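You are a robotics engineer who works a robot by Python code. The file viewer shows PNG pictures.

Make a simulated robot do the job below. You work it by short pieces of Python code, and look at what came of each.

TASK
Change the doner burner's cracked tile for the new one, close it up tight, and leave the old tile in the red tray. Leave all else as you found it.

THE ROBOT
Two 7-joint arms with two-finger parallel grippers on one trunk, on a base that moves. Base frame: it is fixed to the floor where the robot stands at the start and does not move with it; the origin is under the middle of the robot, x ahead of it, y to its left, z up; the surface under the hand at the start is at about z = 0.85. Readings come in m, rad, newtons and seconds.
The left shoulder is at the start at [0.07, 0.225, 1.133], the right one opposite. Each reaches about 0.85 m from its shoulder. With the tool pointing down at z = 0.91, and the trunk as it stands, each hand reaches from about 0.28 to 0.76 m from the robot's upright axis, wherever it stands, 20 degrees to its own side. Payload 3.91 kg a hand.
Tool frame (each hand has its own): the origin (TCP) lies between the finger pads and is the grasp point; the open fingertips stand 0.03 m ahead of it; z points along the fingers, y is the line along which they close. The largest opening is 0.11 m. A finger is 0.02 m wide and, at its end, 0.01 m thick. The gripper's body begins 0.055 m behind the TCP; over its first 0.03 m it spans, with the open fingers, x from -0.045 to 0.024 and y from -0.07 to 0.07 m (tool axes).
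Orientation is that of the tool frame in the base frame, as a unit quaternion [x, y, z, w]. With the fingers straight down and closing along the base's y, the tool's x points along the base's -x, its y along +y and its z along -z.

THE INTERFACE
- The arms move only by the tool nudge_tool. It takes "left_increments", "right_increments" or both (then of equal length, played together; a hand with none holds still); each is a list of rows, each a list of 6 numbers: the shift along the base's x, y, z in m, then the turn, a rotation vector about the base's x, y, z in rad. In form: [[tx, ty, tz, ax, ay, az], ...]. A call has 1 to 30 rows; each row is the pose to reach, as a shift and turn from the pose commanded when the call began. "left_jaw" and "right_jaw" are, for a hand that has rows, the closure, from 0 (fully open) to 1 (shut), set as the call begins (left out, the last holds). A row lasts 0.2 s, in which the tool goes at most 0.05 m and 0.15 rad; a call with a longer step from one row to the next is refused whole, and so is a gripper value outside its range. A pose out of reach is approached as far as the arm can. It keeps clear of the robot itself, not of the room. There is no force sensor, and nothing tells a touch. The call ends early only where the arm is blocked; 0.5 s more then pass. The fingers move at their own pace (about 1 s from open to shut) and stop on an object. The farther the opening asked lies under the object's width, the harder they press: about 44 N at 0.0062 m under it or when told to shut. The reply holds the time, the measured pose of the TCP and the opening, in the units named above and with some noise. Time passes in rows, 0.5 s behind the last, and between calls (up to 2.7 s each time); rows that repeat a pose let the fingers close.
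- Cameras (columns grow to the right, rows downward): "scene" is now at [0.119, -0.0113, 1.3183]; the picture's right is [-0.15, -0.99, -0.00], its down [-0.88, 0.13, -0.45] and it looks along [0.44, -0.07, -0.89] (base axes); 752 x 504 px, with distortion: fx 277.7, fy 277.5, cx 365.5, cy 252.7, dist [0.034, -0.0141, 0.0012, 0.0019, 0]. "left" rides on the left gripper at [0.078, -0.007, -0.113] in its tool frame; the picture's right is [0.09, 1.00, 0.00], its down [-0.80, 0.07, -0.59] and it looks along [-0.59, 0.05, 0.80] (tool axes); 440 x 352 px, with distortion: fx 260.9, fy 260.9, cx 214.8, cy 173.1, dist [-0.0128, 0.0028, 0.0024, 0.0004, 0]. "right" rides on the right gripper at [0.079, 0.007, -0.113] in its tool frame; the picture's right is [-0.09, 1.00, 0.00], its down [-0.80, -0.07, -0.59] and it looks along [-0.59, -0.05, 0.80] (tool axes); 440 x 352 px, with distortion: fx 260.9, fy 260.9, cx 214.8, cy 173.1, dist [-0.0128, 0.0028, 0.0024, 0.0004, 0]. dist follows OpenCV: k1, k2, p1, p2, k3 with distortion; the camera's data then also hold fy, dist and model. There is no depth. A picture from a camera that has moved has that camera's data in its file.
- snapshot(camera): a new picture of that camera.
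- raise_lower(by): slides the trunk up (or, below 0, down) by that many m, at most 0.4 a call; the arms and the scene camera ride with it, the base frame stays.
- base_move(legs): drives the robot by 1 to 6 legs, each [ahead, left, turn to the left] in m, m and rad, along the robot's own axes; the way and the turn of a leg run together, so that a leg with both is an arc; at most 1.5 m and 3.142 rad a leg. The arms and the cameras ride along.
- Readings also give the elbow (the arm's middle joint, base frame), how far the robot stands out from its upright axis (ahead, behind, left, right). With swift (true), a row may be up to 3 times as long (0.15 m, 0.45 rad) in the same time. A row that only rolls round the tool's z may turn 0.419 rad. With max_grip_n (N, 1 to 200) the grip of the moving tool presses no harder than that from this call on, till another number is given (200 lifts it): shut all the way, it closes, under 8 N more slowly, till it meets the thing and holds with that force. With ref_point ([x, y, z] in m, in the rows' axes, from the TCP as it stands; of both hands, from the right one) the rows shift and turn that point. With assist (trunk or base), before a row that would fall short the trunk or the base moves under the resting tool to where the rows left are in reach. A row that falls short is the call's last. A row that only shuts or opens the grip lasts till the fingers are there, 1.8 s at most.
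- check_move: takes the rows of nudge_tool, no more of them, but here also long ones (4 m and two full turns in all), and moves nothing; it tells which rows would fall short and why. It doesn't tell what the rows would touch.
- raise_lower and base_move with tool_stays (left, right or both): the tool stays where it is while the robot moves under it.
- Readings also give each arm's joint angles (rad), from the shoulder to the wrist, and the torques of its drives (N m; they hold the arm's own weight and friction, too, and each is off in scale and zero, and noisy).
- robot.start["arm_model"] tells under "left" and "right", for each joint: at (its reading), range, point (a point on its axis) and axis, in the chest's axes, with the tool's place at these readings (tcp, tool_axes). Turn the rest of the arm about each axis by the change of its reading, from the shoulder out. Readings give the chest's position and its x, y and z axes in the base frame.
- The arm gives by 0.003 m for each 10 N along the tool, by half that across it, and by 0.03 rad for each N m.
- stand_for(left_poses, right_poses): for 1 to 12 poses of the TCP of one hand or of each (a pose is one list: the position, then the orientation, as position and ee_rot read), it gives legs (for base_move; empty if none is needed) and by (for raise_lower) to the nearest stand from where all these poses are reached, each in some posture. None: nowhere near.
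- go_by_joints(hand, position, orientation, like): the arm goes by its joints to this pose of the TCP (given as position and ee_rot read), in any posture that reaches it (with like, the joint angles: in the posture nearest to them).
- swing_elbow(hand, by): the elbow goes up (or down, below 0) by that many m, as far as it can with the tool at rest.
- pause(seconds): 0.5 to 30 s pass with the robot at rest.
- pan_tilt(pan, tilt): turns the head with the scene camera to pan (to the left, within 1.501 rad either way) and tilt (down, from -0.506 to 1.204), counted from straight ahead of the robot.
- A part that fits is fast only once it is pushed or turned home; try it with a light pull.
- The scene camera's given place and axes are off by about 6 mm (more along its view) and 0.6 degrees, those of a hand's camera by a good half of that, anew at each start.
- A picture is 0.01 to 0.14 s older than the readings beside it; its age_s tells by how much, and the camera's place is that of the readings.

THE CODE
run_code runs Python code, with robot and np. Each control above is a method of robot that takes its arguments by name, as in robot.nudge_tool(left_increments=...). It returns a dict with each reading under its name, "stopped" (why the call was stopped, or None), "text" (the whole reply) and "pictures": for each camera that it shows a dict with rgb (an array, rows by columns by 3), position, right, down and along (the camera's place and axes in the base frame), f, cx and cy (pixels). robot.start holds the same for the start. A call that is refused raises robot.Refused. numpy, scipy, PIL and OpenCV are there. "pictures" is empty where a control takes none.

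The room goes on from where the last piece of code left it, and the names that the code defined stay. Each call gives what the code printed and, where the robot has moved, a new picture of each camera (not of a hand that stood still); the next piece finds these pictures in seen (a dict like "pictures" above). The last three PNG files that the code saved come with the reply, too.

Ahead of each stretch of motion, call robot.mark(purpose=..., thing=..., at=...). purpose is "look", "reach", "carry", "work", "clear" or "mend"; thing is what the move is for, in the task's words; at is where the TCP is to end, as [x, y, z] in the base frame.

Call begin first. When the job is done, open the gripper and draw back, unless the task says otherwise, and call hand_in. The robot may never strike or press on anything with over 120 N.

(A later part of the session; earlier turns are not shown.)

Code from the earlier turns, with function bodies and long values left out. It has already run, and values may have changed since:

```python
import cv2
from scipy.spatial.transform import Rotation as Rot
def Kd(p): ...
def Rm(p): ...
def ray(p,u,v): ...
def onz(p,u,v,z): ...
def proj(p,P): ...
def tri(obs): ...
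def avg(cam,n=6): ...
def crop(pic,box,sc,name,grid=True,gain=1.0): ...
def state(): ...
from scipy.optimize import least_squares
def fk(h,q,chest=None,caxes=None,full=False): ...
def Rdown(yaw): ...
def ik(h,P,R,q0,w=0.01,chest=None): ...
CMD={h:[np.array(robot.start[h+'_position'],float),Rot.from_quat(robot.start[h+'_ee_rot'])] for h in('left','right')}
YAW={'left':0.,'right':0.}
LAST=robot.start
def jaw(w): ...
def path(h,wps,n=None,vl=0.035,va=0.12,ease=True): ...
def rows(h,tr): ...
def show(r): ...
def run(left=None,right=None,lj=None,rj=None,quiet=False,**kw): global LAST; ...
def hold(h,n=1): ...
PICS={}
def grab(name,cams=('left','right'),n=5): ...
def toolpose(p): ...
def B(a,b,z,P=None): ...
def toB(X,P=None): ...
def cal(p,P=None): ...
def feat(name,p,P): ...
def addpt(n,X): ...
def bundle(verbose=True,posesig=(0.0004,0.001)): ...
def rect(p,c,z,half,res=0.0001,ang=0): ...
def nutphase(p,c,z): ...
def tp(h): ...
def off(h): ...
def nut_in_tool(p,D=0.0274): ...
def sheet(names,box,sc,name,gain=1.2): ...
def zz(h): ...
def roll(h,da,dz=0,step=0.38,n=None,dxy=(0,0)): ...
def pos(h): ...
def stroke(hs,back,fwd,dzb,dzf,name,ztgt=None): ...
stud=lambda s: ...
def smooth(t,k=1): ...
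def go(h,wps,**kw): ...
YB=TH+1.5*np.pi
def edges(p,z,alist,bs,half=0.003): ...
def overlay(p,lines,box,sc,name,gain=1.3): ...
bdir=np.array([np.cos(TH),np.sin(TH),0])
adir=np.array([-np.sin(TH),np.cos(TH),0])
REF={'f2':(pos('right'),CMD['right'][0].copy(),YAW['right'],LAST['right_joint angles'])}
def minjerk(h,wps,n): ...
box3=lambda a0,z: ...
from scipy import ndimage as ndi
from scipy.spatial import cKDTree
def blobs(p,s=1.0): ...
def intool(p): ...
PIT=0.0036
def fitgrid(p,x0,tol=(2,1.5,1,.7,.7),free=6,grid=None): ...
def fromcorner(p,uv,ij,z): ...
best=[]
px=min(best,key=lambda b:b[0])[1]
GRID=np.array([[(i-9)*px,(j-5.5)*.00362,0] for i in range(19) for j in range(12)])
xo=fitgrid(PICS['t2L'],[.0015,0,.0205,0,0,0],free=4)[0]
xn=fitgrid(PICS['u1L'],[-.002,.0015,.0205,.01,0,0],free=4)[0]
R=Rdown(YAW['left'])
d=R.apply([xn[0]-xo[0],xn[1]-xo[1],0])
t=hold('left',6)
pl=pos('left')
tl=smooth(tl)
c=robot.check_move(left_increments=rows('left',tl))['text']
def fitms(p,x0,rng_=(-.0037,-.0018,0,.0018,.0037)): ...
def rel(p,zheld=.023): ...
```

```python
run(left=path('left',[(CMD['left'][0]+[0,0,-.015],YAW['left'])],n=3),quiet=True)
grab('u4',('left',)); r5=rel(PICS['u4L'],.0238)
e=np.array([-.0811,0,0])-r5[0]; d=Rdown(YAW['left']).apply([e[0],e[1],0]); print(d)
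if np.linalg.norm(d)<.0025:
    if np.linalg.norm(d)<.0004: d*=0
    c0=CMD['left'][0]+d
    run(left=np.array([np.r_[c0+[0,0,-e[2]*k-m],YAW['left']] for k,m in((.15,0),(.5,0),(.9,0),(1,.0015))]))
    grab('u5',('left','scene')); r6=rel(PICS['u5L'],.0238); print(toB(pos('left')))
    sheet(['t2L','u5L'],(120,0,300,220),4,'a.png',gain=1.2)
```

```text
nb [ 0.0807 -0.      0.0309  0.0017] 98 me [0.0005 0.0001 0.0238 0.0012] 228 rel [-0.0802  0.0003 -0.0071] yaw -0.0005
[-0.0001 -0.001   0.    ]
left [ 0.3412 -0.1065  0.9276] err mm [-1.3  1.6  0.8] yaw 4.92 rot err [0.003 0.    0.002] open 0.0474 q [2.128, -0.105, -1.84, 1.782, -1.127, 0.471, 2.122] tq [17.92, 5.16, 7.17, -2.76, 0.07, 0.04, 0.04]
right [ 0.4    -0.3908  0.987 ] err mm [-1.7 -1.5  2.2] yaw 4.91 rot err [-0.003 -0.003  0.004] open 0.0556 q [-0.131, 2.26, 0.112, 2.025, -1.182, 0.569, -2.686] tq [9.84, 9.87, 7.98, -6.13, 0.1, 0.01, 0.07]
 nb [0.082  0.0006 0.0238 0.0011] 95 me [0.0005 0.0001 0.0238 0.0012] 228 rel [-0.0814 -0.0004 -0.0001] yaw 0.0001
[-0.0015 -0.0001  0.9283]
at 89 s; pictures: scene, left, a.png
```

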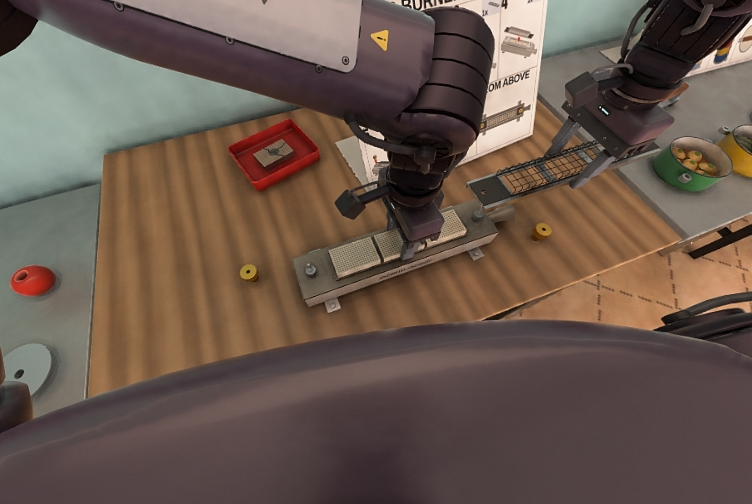

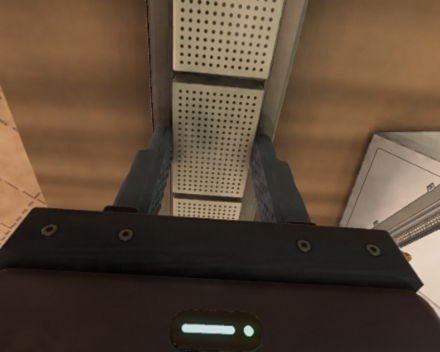

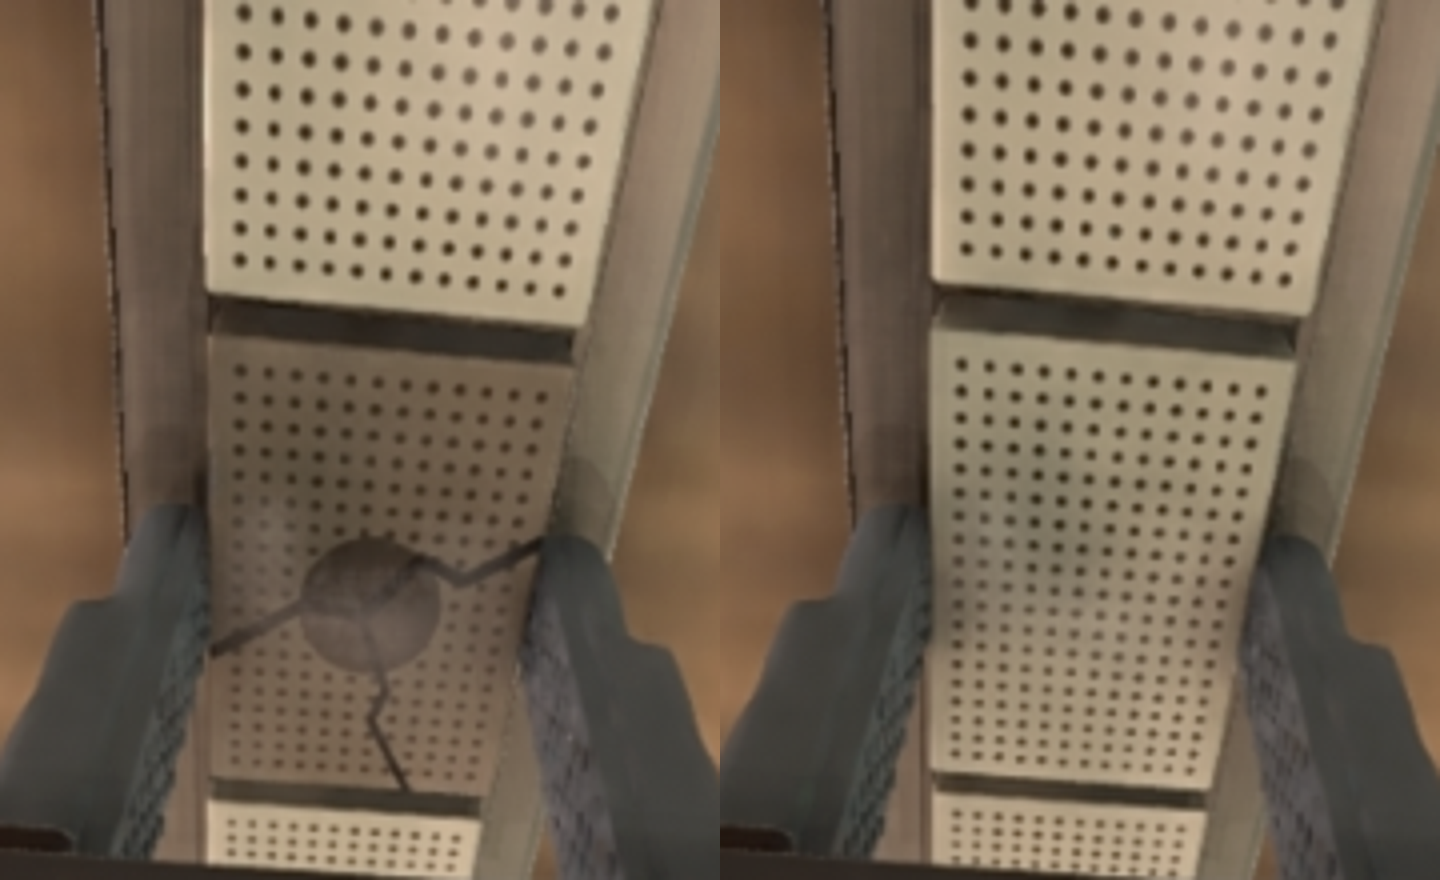

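```python
def nbfit(p):
    T,R=toolpose(p);tb=toB(T)
    x,n,e=fitms(p,[.0805-tb[0],-tb[1]+.0005,tb[2]-.9035,0,0,0]);return x[:4],n,e
for n in('f2R','f3R','f4R'): print(n,*nbfit(PICS[n]))
robot.mark(purpose='clear',thing='the new tile',at=list(B(.215,0,.975)))
run(left=hold('left'),lj=0.066,quiet=True)
grab('u6',('left',)); rel(PICS['u6L'],.0238)
pl=pos('left')
tl=go('left',[(pl+[0,0,.05],YB),(B(.05,0,.995),YB),(B(.17,0,.995),YB),(B(.215,0,.975),YB)],n=12)
tr=np.r_[hold('right',3),minjerk('right',[(REF['f4'][1]+[0,0,.04]-adir*.04,REF['f4'][2]),(REF['f4'][1]+[0,0,.03],REF['f4'][2]),(REF['f4'][1]+[0,0,.005],REF['f4'][2])],19)]
tl=np.r_[tl,np.repeat(tl[-1:],len(tr)-len(tl),0)]
print(np.round([[toB(a[:3])[0]-toB(b[:3])[0],a[2],toB(b[:3])[0],b[2]] for a,b in zip(tl,tr)],3))
c=robot.check_move(left_increments=rows('left',tl),right_increments=rows('right',tr))['text'];print(c)
```

```text
f2R [0.0802 0.0006 0.0217 0.0004] 54 0.24688940207943164
f3R [0.0812 0.0005 0.0324 0.0012] 52 0.17803981958462486
f4R [ 0.0813 -0.0004  0.0396  0.0032] 65 0.19052221899280805
 nb [ 0.0821 -0.0002  0.0222  0.0013] 94 me [ 0.0007 -0.0007  0.022   0.0015] 228 rel [-0.0814 -0.0004 -0.0002] yaw 0.0002
[[ 0.287  0.935 -0.291  0.985]
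 [ 0.289  0.957 -0.291  0.985]
 [ 0.298  0.975 -0.291  0.985]
 [ 0.316  0.987 -0.289  0.985]
 [ 0.334  0.993 -0.28   0.985]
 [ 0.349  0.995 -0.269  0.985]
 [ 0.361  0.995 -0.254  0.985]
 [ 0.37   0.995 -0.236  0.985]
 [ 0.376  0.993 -0.216  0.985]
 [ 0.378  0.987 -0.194  0.985]
 [ 0.372  0.98  -0.17   0.985]
 [ 0.358  0.975 -0.145  0.985]
 [ 0.334  0.975 -0.121  0.985]
 [ 0.309  0.975 -0.096  0.985]
 [ 0.285  0.975 -0.072  0.985]
 [ 0.263  0.975 -0.05   0.984]
 [ 0.243  0.975 -0.03   0.982]
 [ 0.227  0.975 -0.014  0.977]
 [ 0.217  0.975 -0.004  0.97 ]
 [ 0.214  0.975 -0.001  0.961]
 [ 0.214  0.975 -0.001  0.954]
 [ 0.214  0.975 -0.001  0.95 ]]
every row is in reach
at 90 s; pictures: scene, left
```

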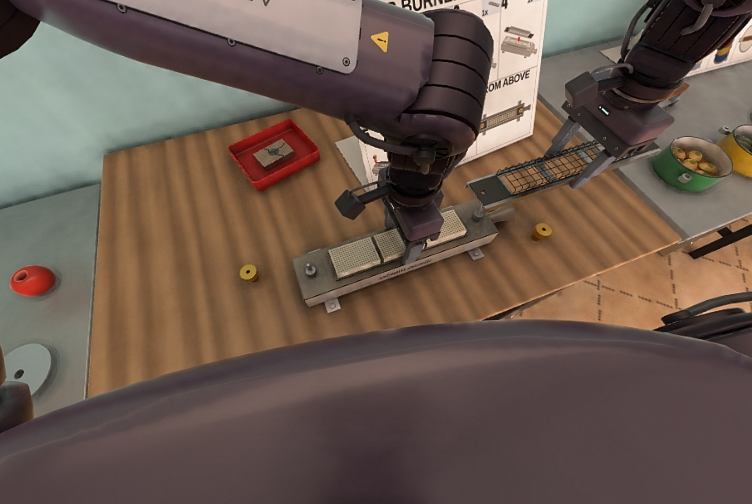

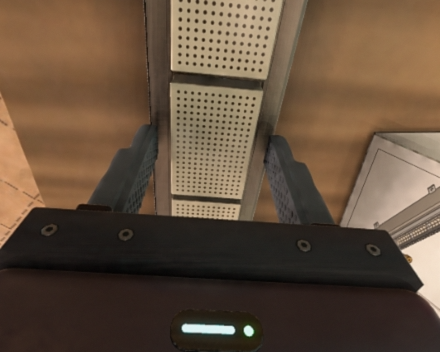

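```python
robot.mark(purpose='carry',thing='the frame with its mesh guard, back onto the studs',at=list(B(0,0,.926)))
run(tl,tr,lj=0.06)
grab('v0',('left','right','scene'),10); print(toB(pos('right')),toB(pos('left')))
print(*nbfit(PICS['v0R']))
sheet(['f4R','v0R'],(120,0,300,220),4,'a.png',gain=1.5)
sheet(['f4L','v0L'],(165,135,255,220),8,'b.png',gain=1.5)
sheet(['f4S','v0S'],(450,175,520,235),10,'c.png',gain=1.5)
```

```text
left [0.2955 0.1055 0.9737] err mm [-2.2  1.6 -1.3] yaw 4.92 rot err [-0.     0.003  0.002] open 0.0595 q [2.29, 0.656, -1.799, 2.445, -1.265, 0.527, 2.011] tq [15.4, -0.72, 6.86, -3.12, 0.06, 0.1, 0.01]
right [ 0.3417 -0.1068  0.9509] err mm [-1.3 -1.5  1.1] yaw 4.91 rot err [-0.007 -0.002  0.004] open 0.0556 q [-0.81, 2.559, 1.126, 2.313, -1.157, 0.454, -1.663] tq [12.56, 0.03, 7.32, -4.62, -0.04, 0.06, 0.1]
[-0.0027  0.0006  0.9512] [ 0.2152 -0.0021  0.9733]
[ 0.0827 -0.0004  0.0465  0.0015] 53 0.11702125376711413
at 95 s; pictures: scene, right, left, a.png, b.png, c.png
```

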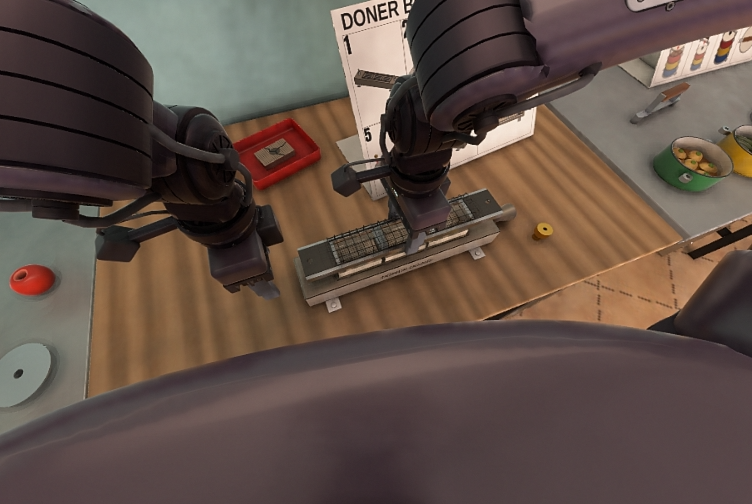

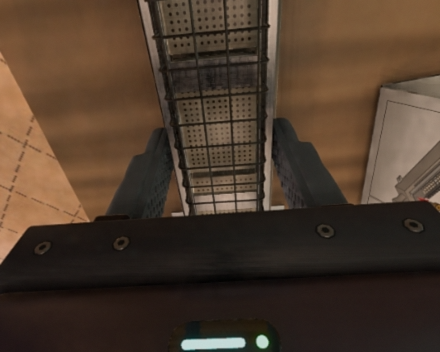

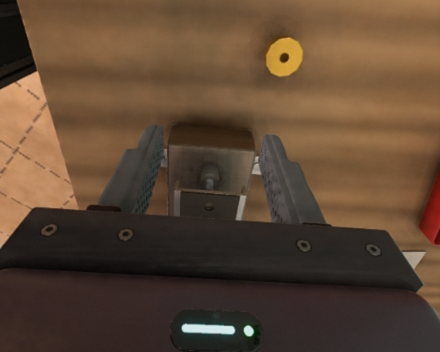

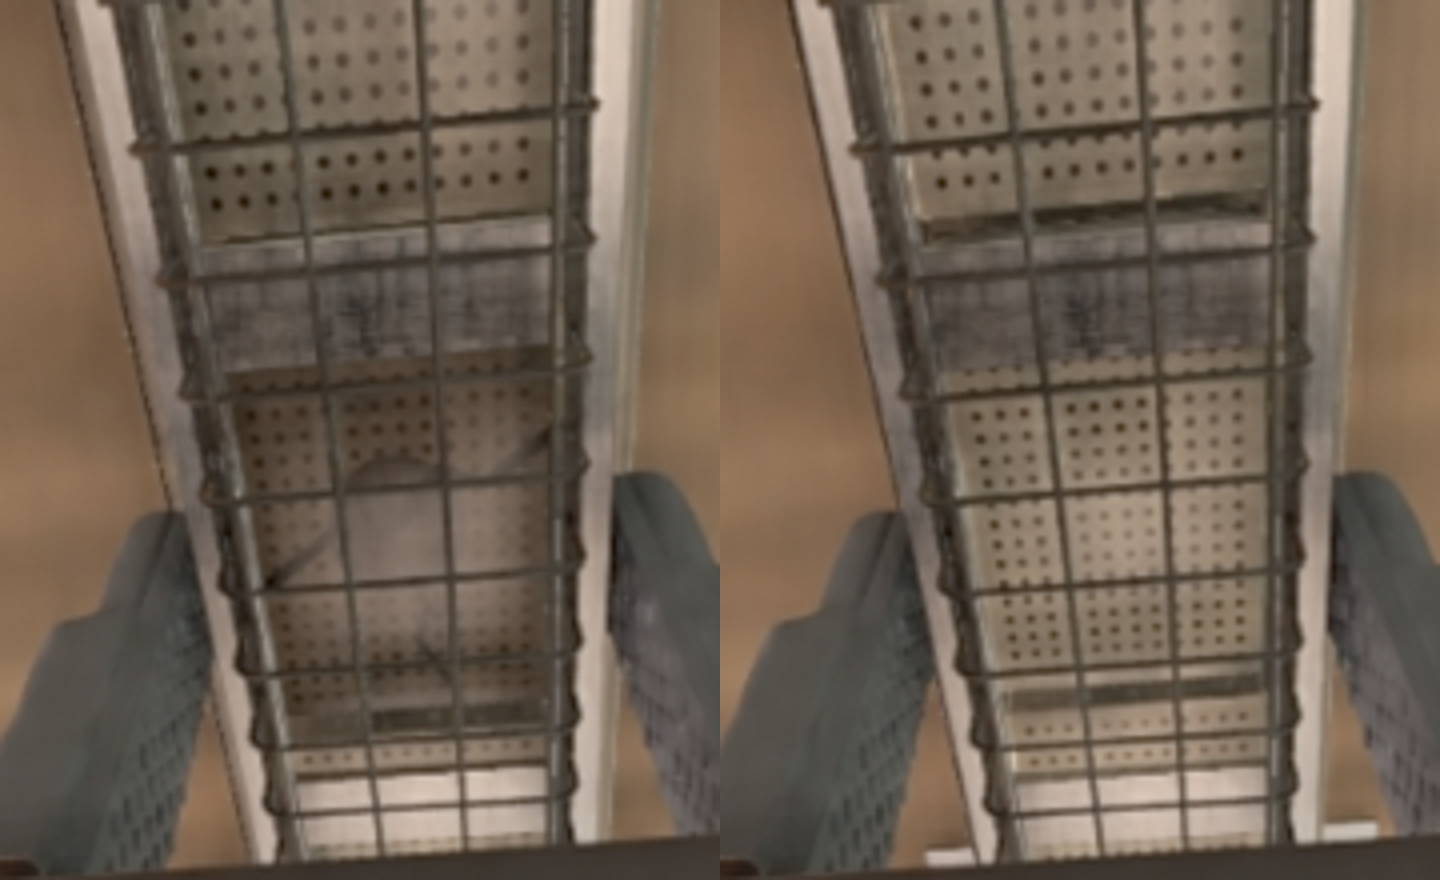

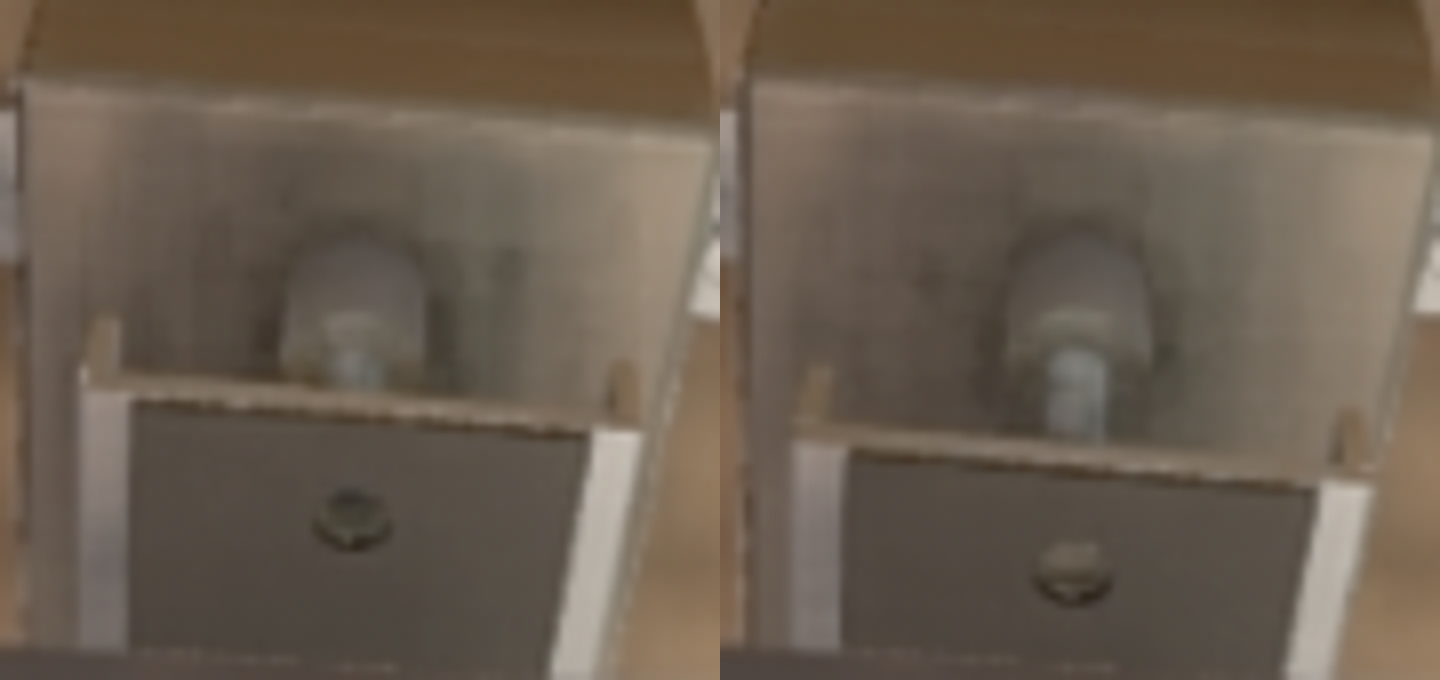

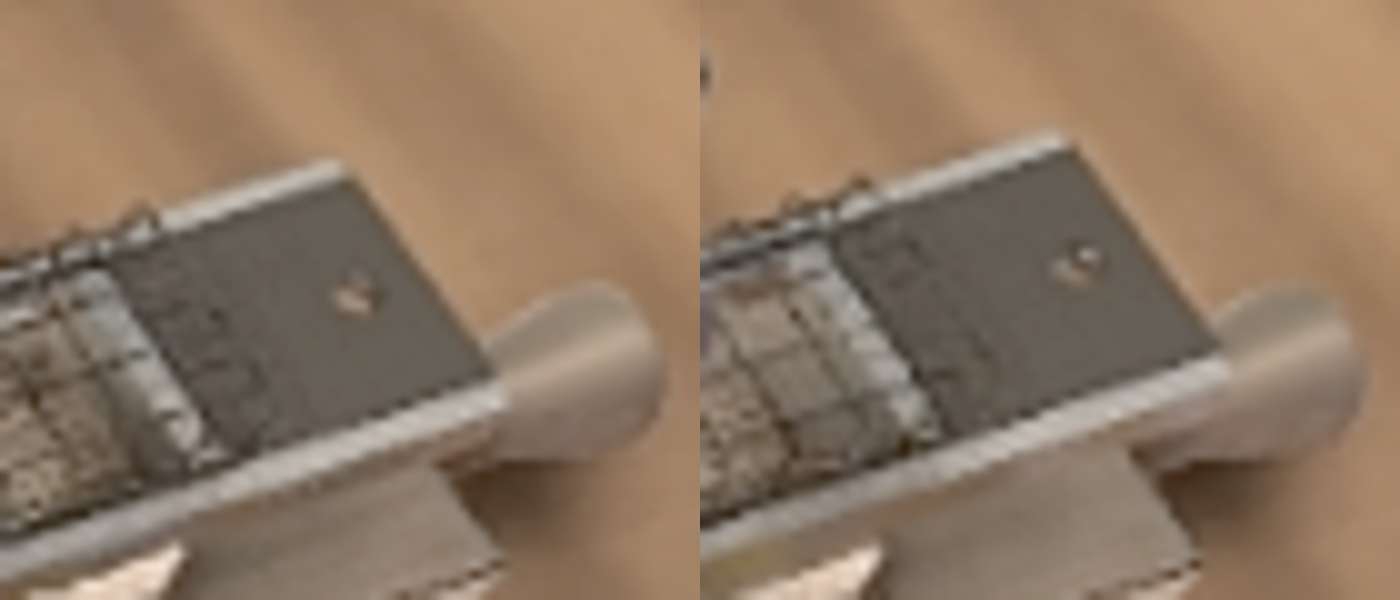

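```python
def stackerr(n):
    x,k,e=nbfit(PICS[n]); 
    yawe=x[3]-0.001
    ea=x[0]-0.0807; eb=x[1]+0.0001-0.0807*yawe
    print(n,x,k,'need a %.1f b %.1f mm, yaw %.4f; ends b: %.1f %.1f'%(ea*1e3,eb*1e3,-yawe,(eb+.155*yawe)*1e3,(eb-.155*yawe)*1e3),'height above seat %.1f'%((x[2]-.0212)*1e3))
    return ea,eb,-yawe,x[2]-.0212
ea,eb,ey,hz=stackerr('v0R')
c0=CMD['right'][0]+adir*ea+bdir*eb
run(right=np.array([np.r_[c0+[0,0,-.002],YAW['right']],np.r_[c0+[0,0,-.005],YAW['right']]]),quiet=True)
grab('v1',('left','right','scene'),10); ea,eb,ey,hz=stackerr('v1R')
sheet(['f4L','v1L'],(165,135,255,220),8,'b.png',gain=1.5)
sheet(['f4S','v1S'],(450,175,520,235),10,'c.png',gain=1.5)
```

```text
v0R [ 0.0827 -0.0004  0.0465  0.0015] 53 need a 2.0 b -0.3 mm, yaw -0.0005; ends b: -0.3 -0.4 height above seat 25.3
v1R [0.0812 0.0007 0.0411 0.0018] 60 need a 0.5 b 0.8 mm, yaw -0.0008; ends b: 0.9 0.7 height above seat 19.9
at 96 s; pictures: scene, right, b.png, c.png
```

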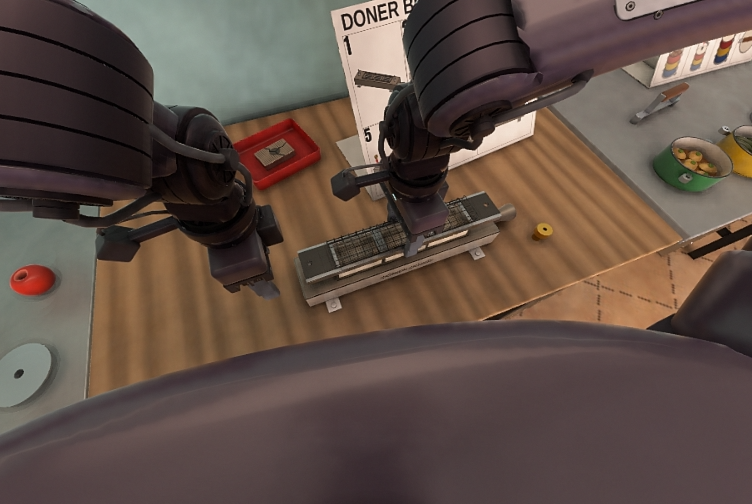

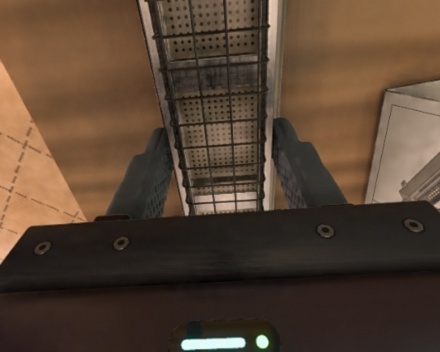

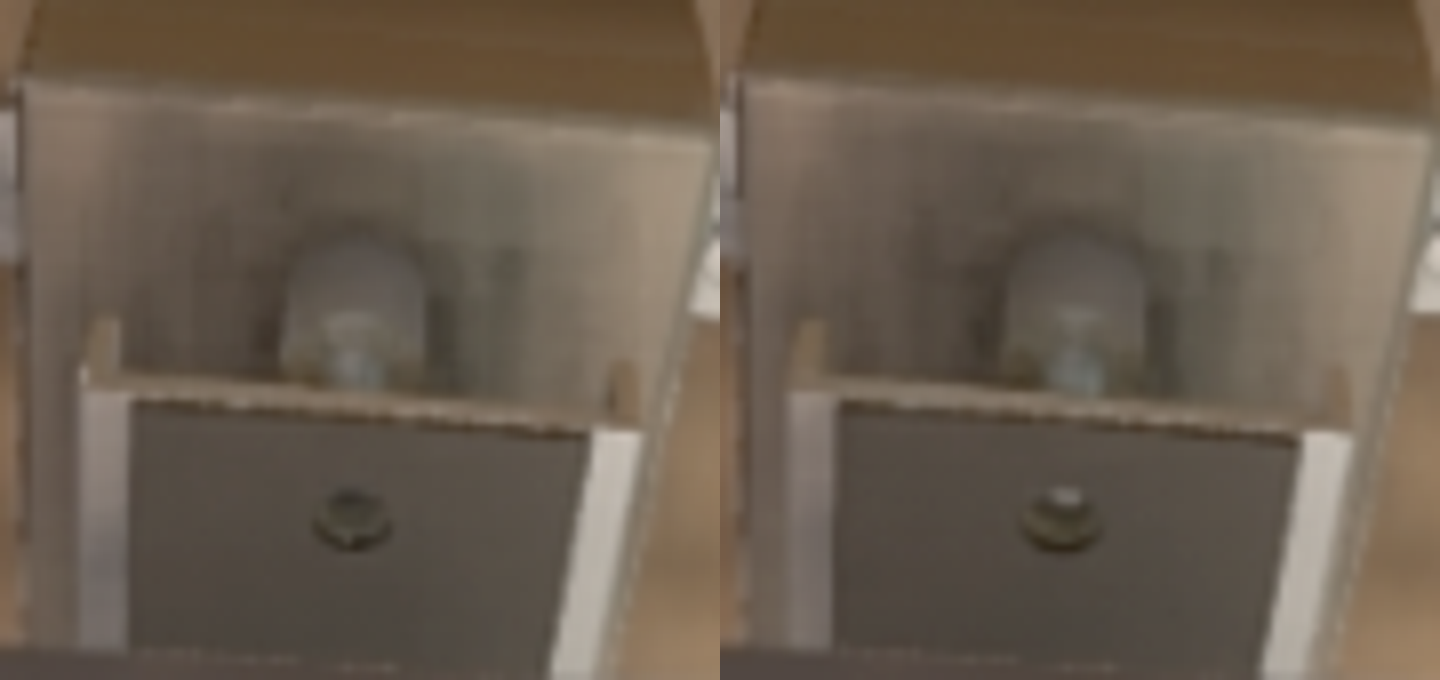

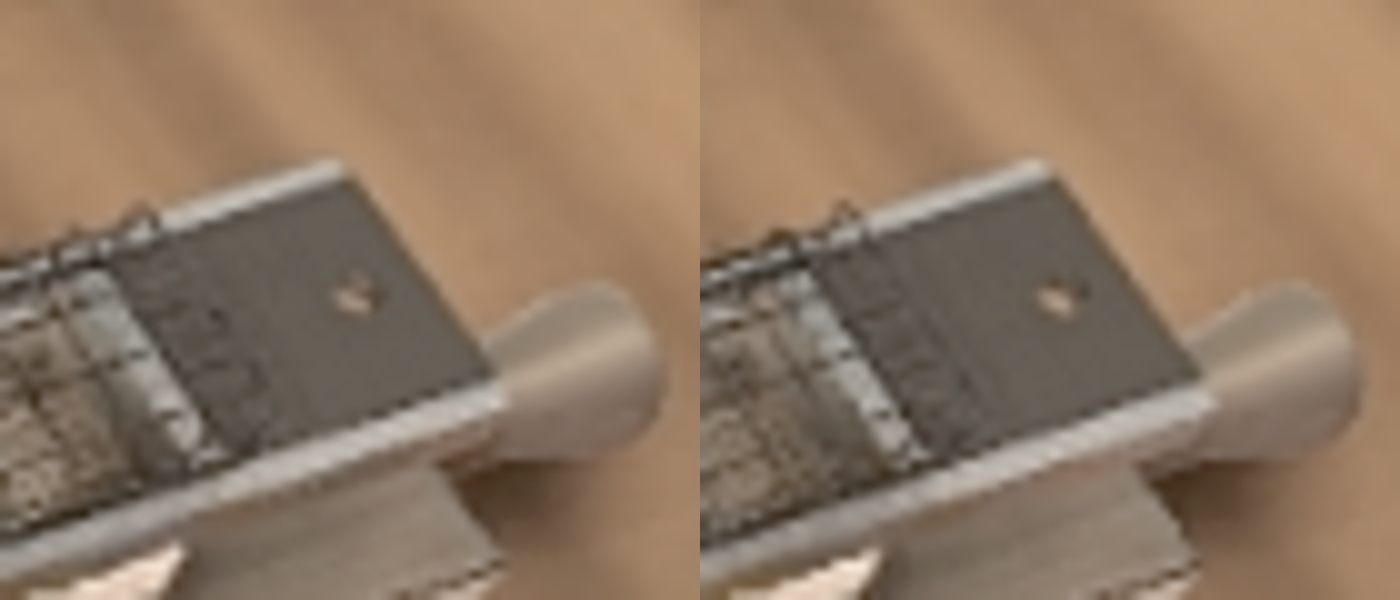

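```python
c0=CMD['right'][0]+adir*ea+bdir*eb
run(right=np.array([np.r_[c0+[0,0,-.001],YAW['right']]]),quiet=True)
grab('v2',('right',),8); ea,eb,ey,hz=stackerr('v2R')
if abs(ea)<.0007 and abs(eb)<.0006:
    c0=CMD['right'][0]+(adir*ea+bdir*eb)*.5
    run(right=np.array([np.r_[c0+[0,0,-k],YAW['right']] for k in(.002,.0045,.007)]))
grab('v3',('left','right','scene'),10); ea,eb,ey,hz=stackerr('v3R')
sheet(['f3L','v3L'],(165,135,255,220),8,'b.png',gain=1.5)
sheet(['f3S','v3S'],(450,175,520,235),10,'c.png',gain=1.5)
sheet(['f3R','v3R'],(120,0,300,220),4,'a.png',gain=1.5)
```

```text
v2R [ 0.0797 -0.0002  0.0402  0.0013] 63 need a -1.0 b -0.1 mm, yaw -0.0003; ends b: -0.1 -0.2 height above seat 19.0
v3R [ 0.0798 -0.0002  0.0402  0.0011] 64 need a -0.9 b -0.1 mm, yaw -0.0001; ends b: -0.1 -0.1 height above seat 19.0
at 96 s; pictures: scene, b.png, c.png, a.png
```

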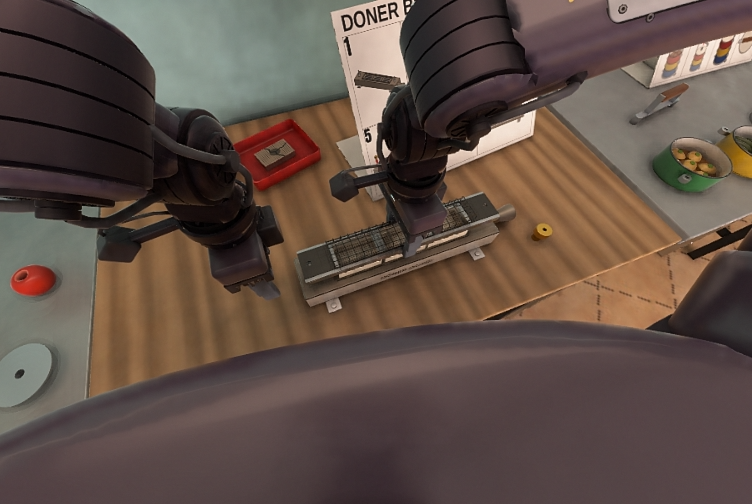

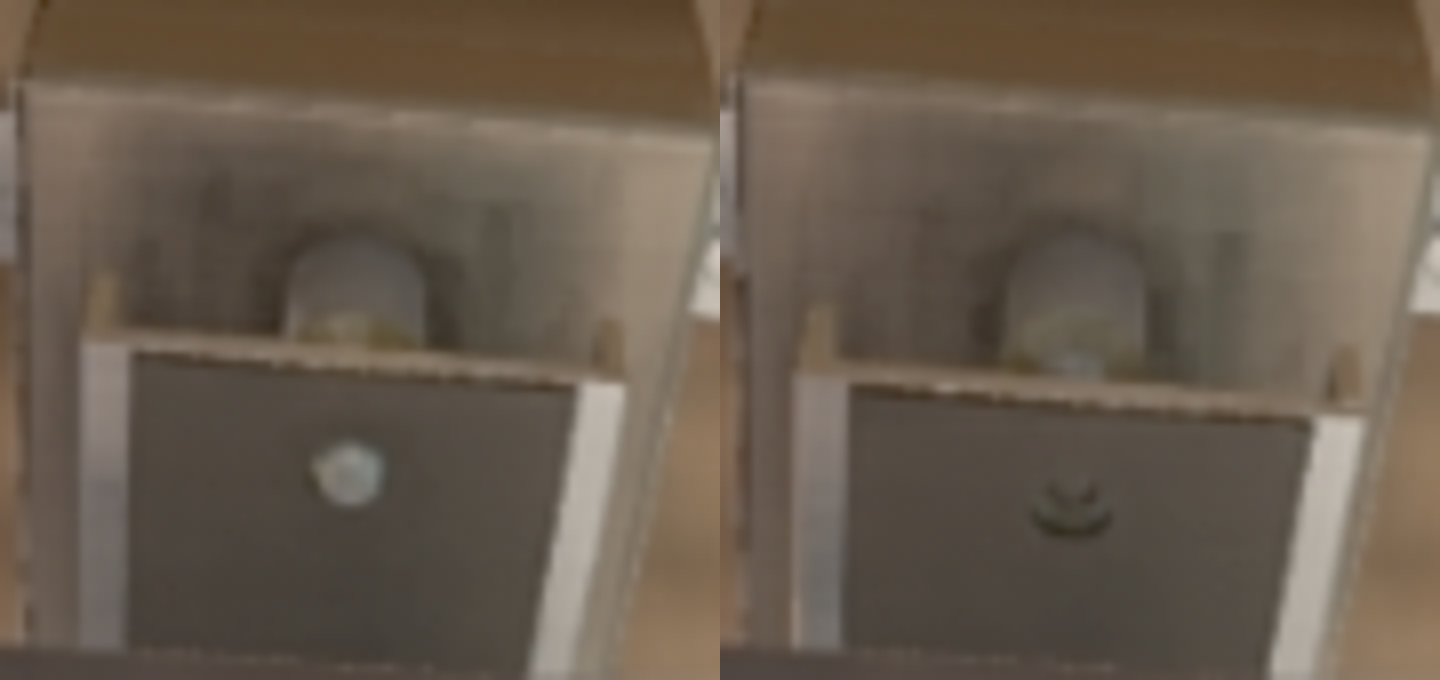

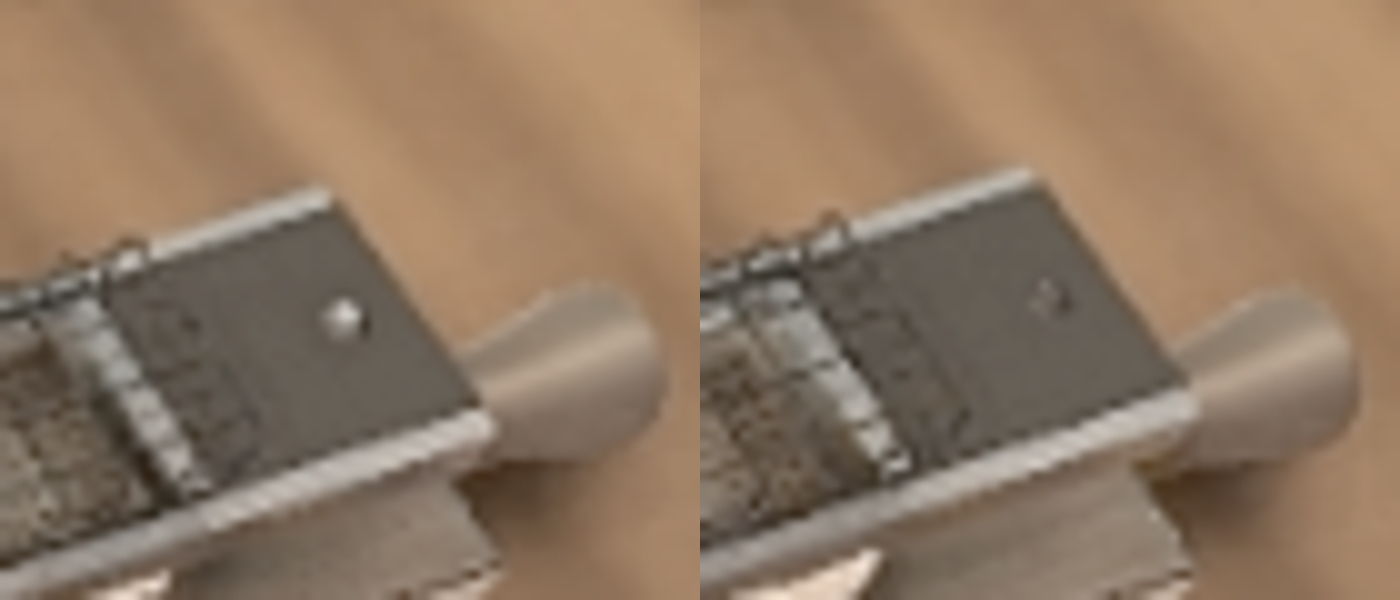

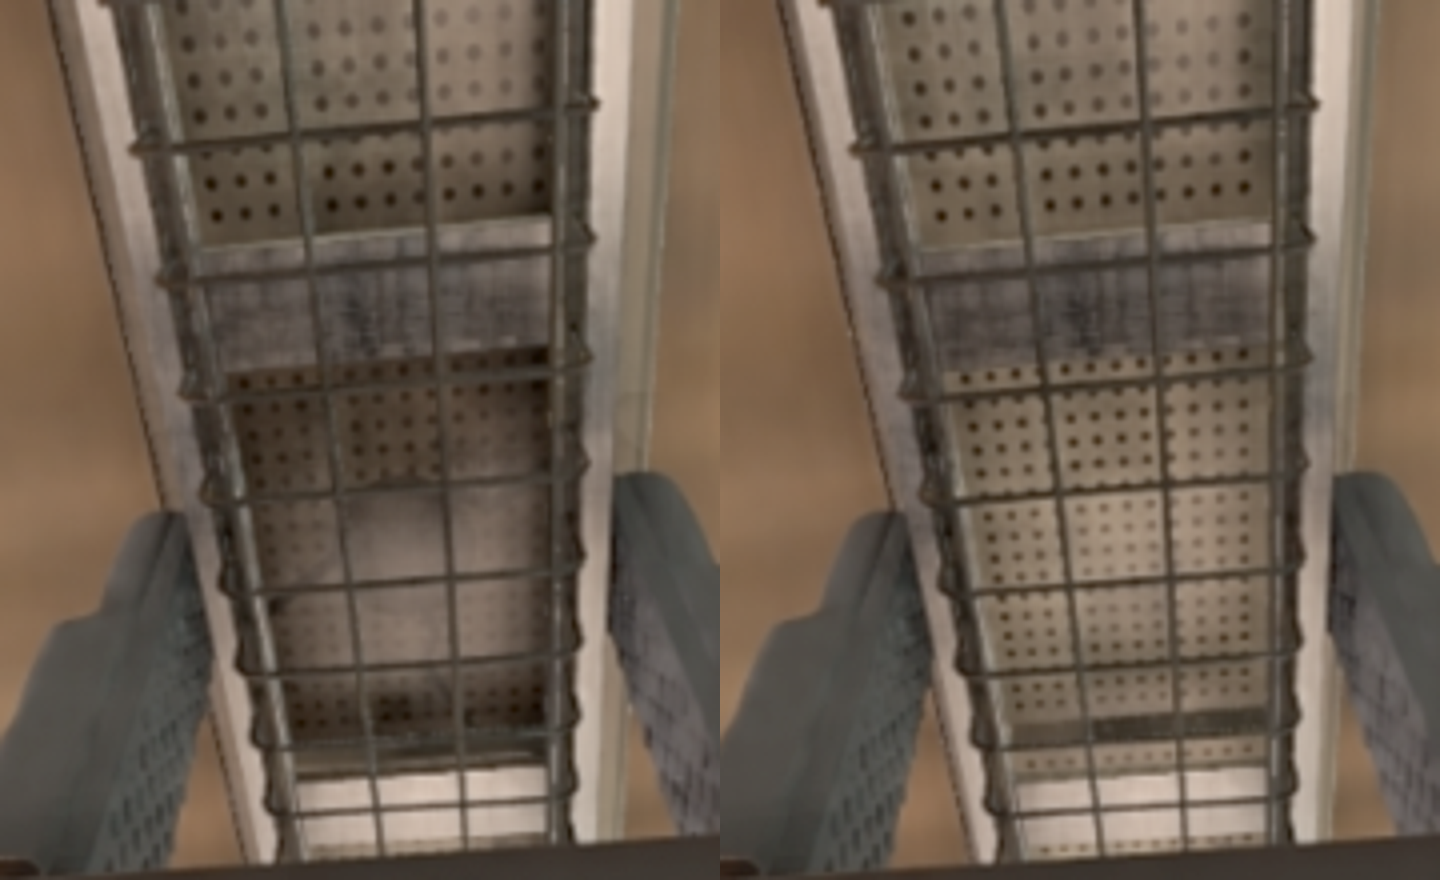

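```python
c0=CMD['right'][0]+adir*(-.0007)
run(right=np.array([np.r_[c0+[0,0,-k],YAW['right']] for k in(.0005,.002,.0045,.007)]))
grab('v4',('left','right','scene'),10); ea,eb,ey,hz=stackerr('v4R')
sheet(['f3L','v4L'],(165,135,255,220),8,'b.png',gain=1.5)
sheet(['f3S','v4S'],(450,175,520,235),10,'c.png',gain=1.5)
sheet(['f3R','v4R'],(120,0,300,220),4,'a.png',gain=1.5)
```

```text
left [0.2958 0.1057 0.9741] err mm [-1.9  1.8 -0.9] yaw 4.92 rot err [-0.     0.003  0.002] open 0.0595 q [2.286, 0.656, -1.801, 2.447, -1.265, 0.522, 2.011] tq [15.51, -1.17, 6.62, -3.13, 0.03, 0.12, 0.04]
right [ 0.3425 -0.1037  0.9384] err mm [-0.6 -0.2  1.6] yaw 4.91 rot err [-0.007 -0.002  0.004] open 0.0556 q [-0.885, 2.562, 1.145, 2.307, -1.178, 0.394, -1.662] tq [12.66, 0.21, 7.66, -4.49, 0.04, -0.01, 0.07]
v4R [ 0.0804 -0.0005  0.0327  0.0019] 69 need a -0.3 b -0.5 mm, yaw -0.0009; ends b: -0.3 -0.6 height above seat 11.5
at 98 s; pictures: scene, right, b.png, c.png, a.png
```

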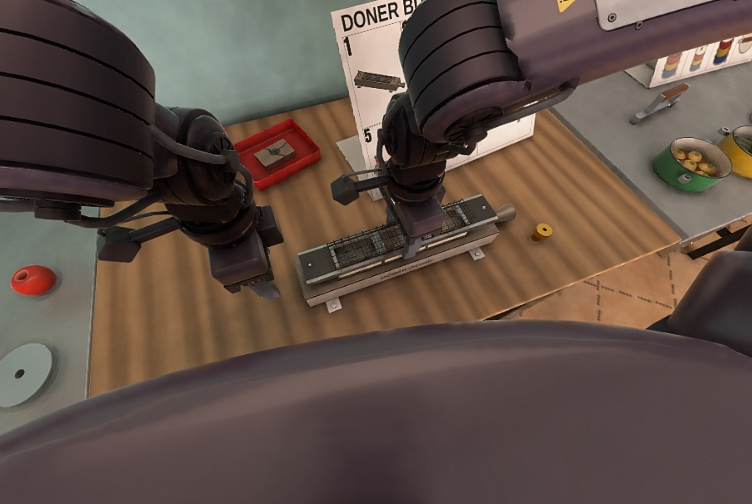

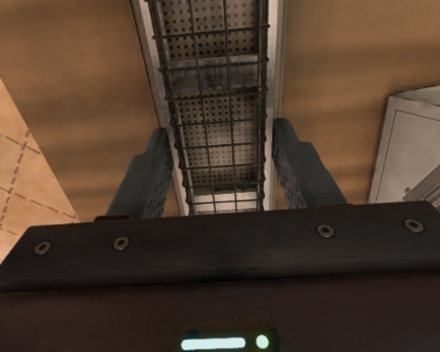

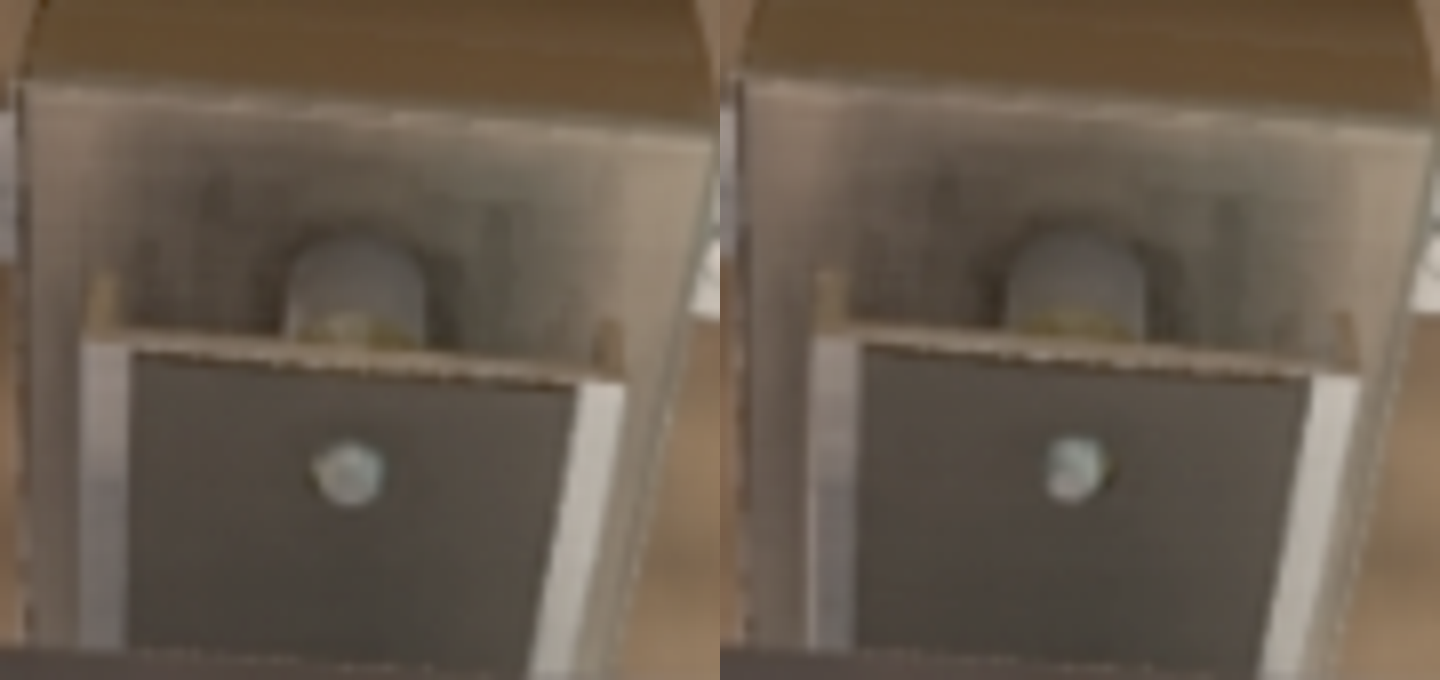

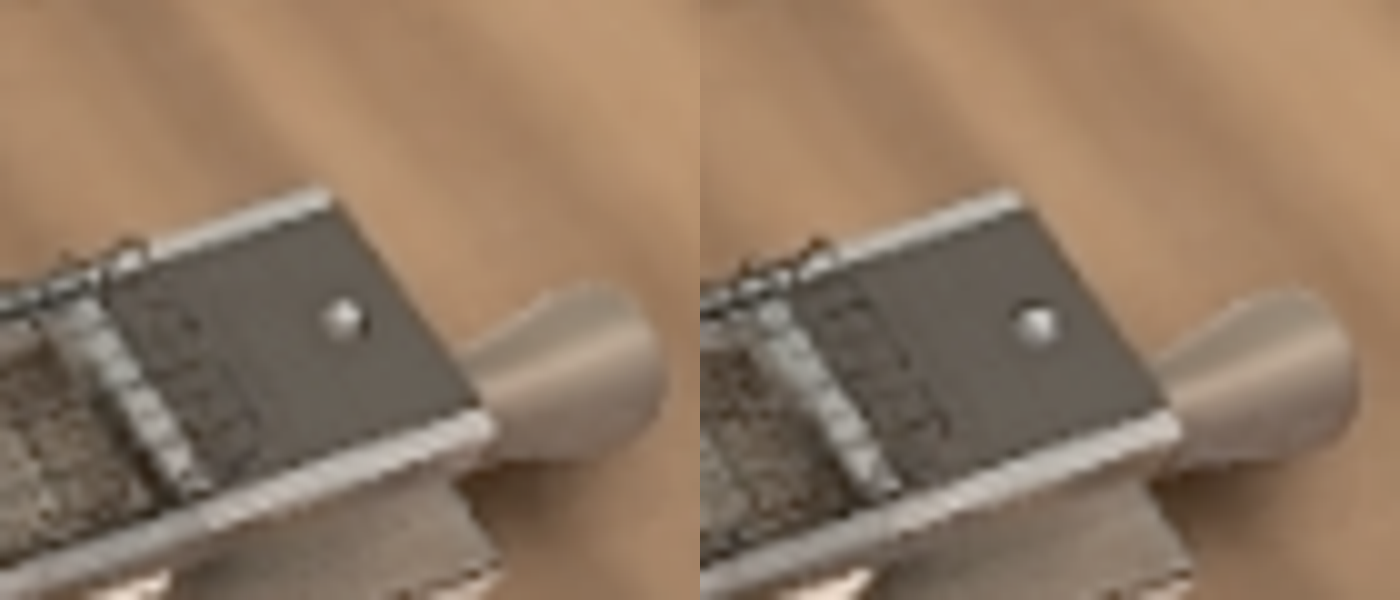

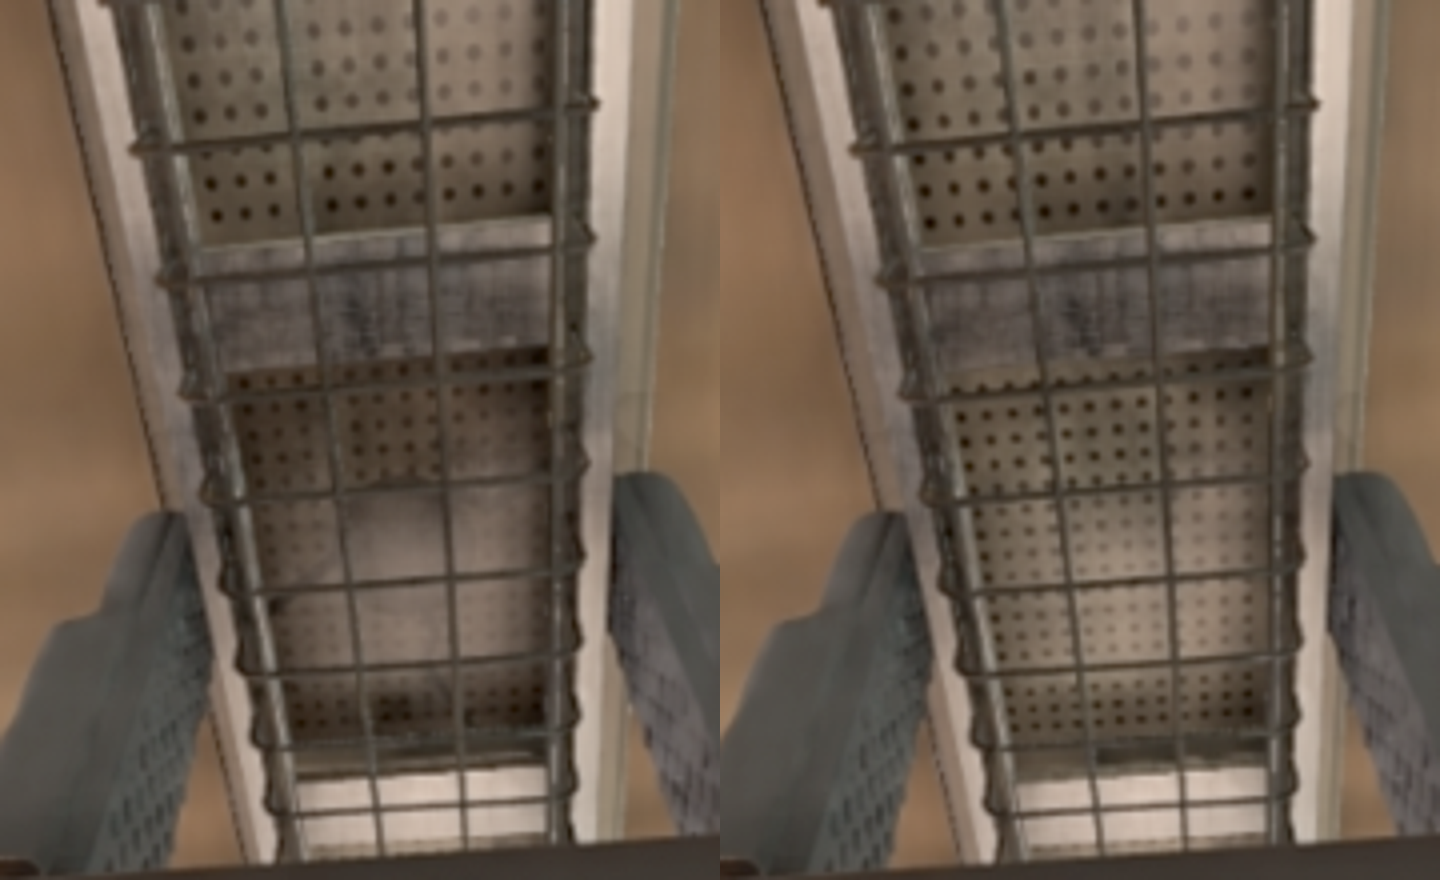

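```python
c0=CMD['right'][0]+adir*(-.0001)+bdir*(-.0005)
run(right=np.array([np.r_[c0+[0,0,-k],YAW['right']] for k in(.001,.005,.009,.012,.0138)]))
grab('v5',('left','right','scene'),10); ea,eb,ey,hz=stackerr('v5R'); print(toB(pos('right')),toB(REF['f2'][0]))
sheet(['f2L','v5L'],(165,135,255,220),8,'b.png',gain=1.5)
sheet(['f2S','v5S'],(450,175,520,235),10,'c.png',gain=1.5)
sheet(['f2R','v5R'],(120,0,300,220),4,'a.png',gain=1.5)
```

```text
left [0.2956 0.1051 0.9736] err mm [-2.1  1.2 -1.4] yaw 4.92 rot err [0.001 0.002 0.002] open 0.0595 q [2.29, 0.656, -1.799, 2.445, -1.267, 0.527, 2.009] tq [14.92, -1.37, 6.25, -3.08, 0.04, 0.07, 0.03]
right [ 0.3422 -0.1047  0.9257] err mm [-0.4 -1.   2.7] yaw 4.91 rot err [-0.003 -0.003  0.001] open 0.0556 q [-0.939, 2.555, 1.161, 2.306, -1.197, 0.353, -1.669] tq [11.6, 0.75, 7.18, -3.7, 0.11, 0.01, 0.02]
v5R [ 0.0804 -0.0001  0.0221  0.0015] 63 need a -0.3 b -0.1 mm, yaw -0.0005; ends b: -0.0 -0.2 height above seat 0.9
[-0.      0.0009  0.9264] [0.     0.0007 0.9258]
at 99 s; pictures: scene, right, b.png, c.png, a.png
```

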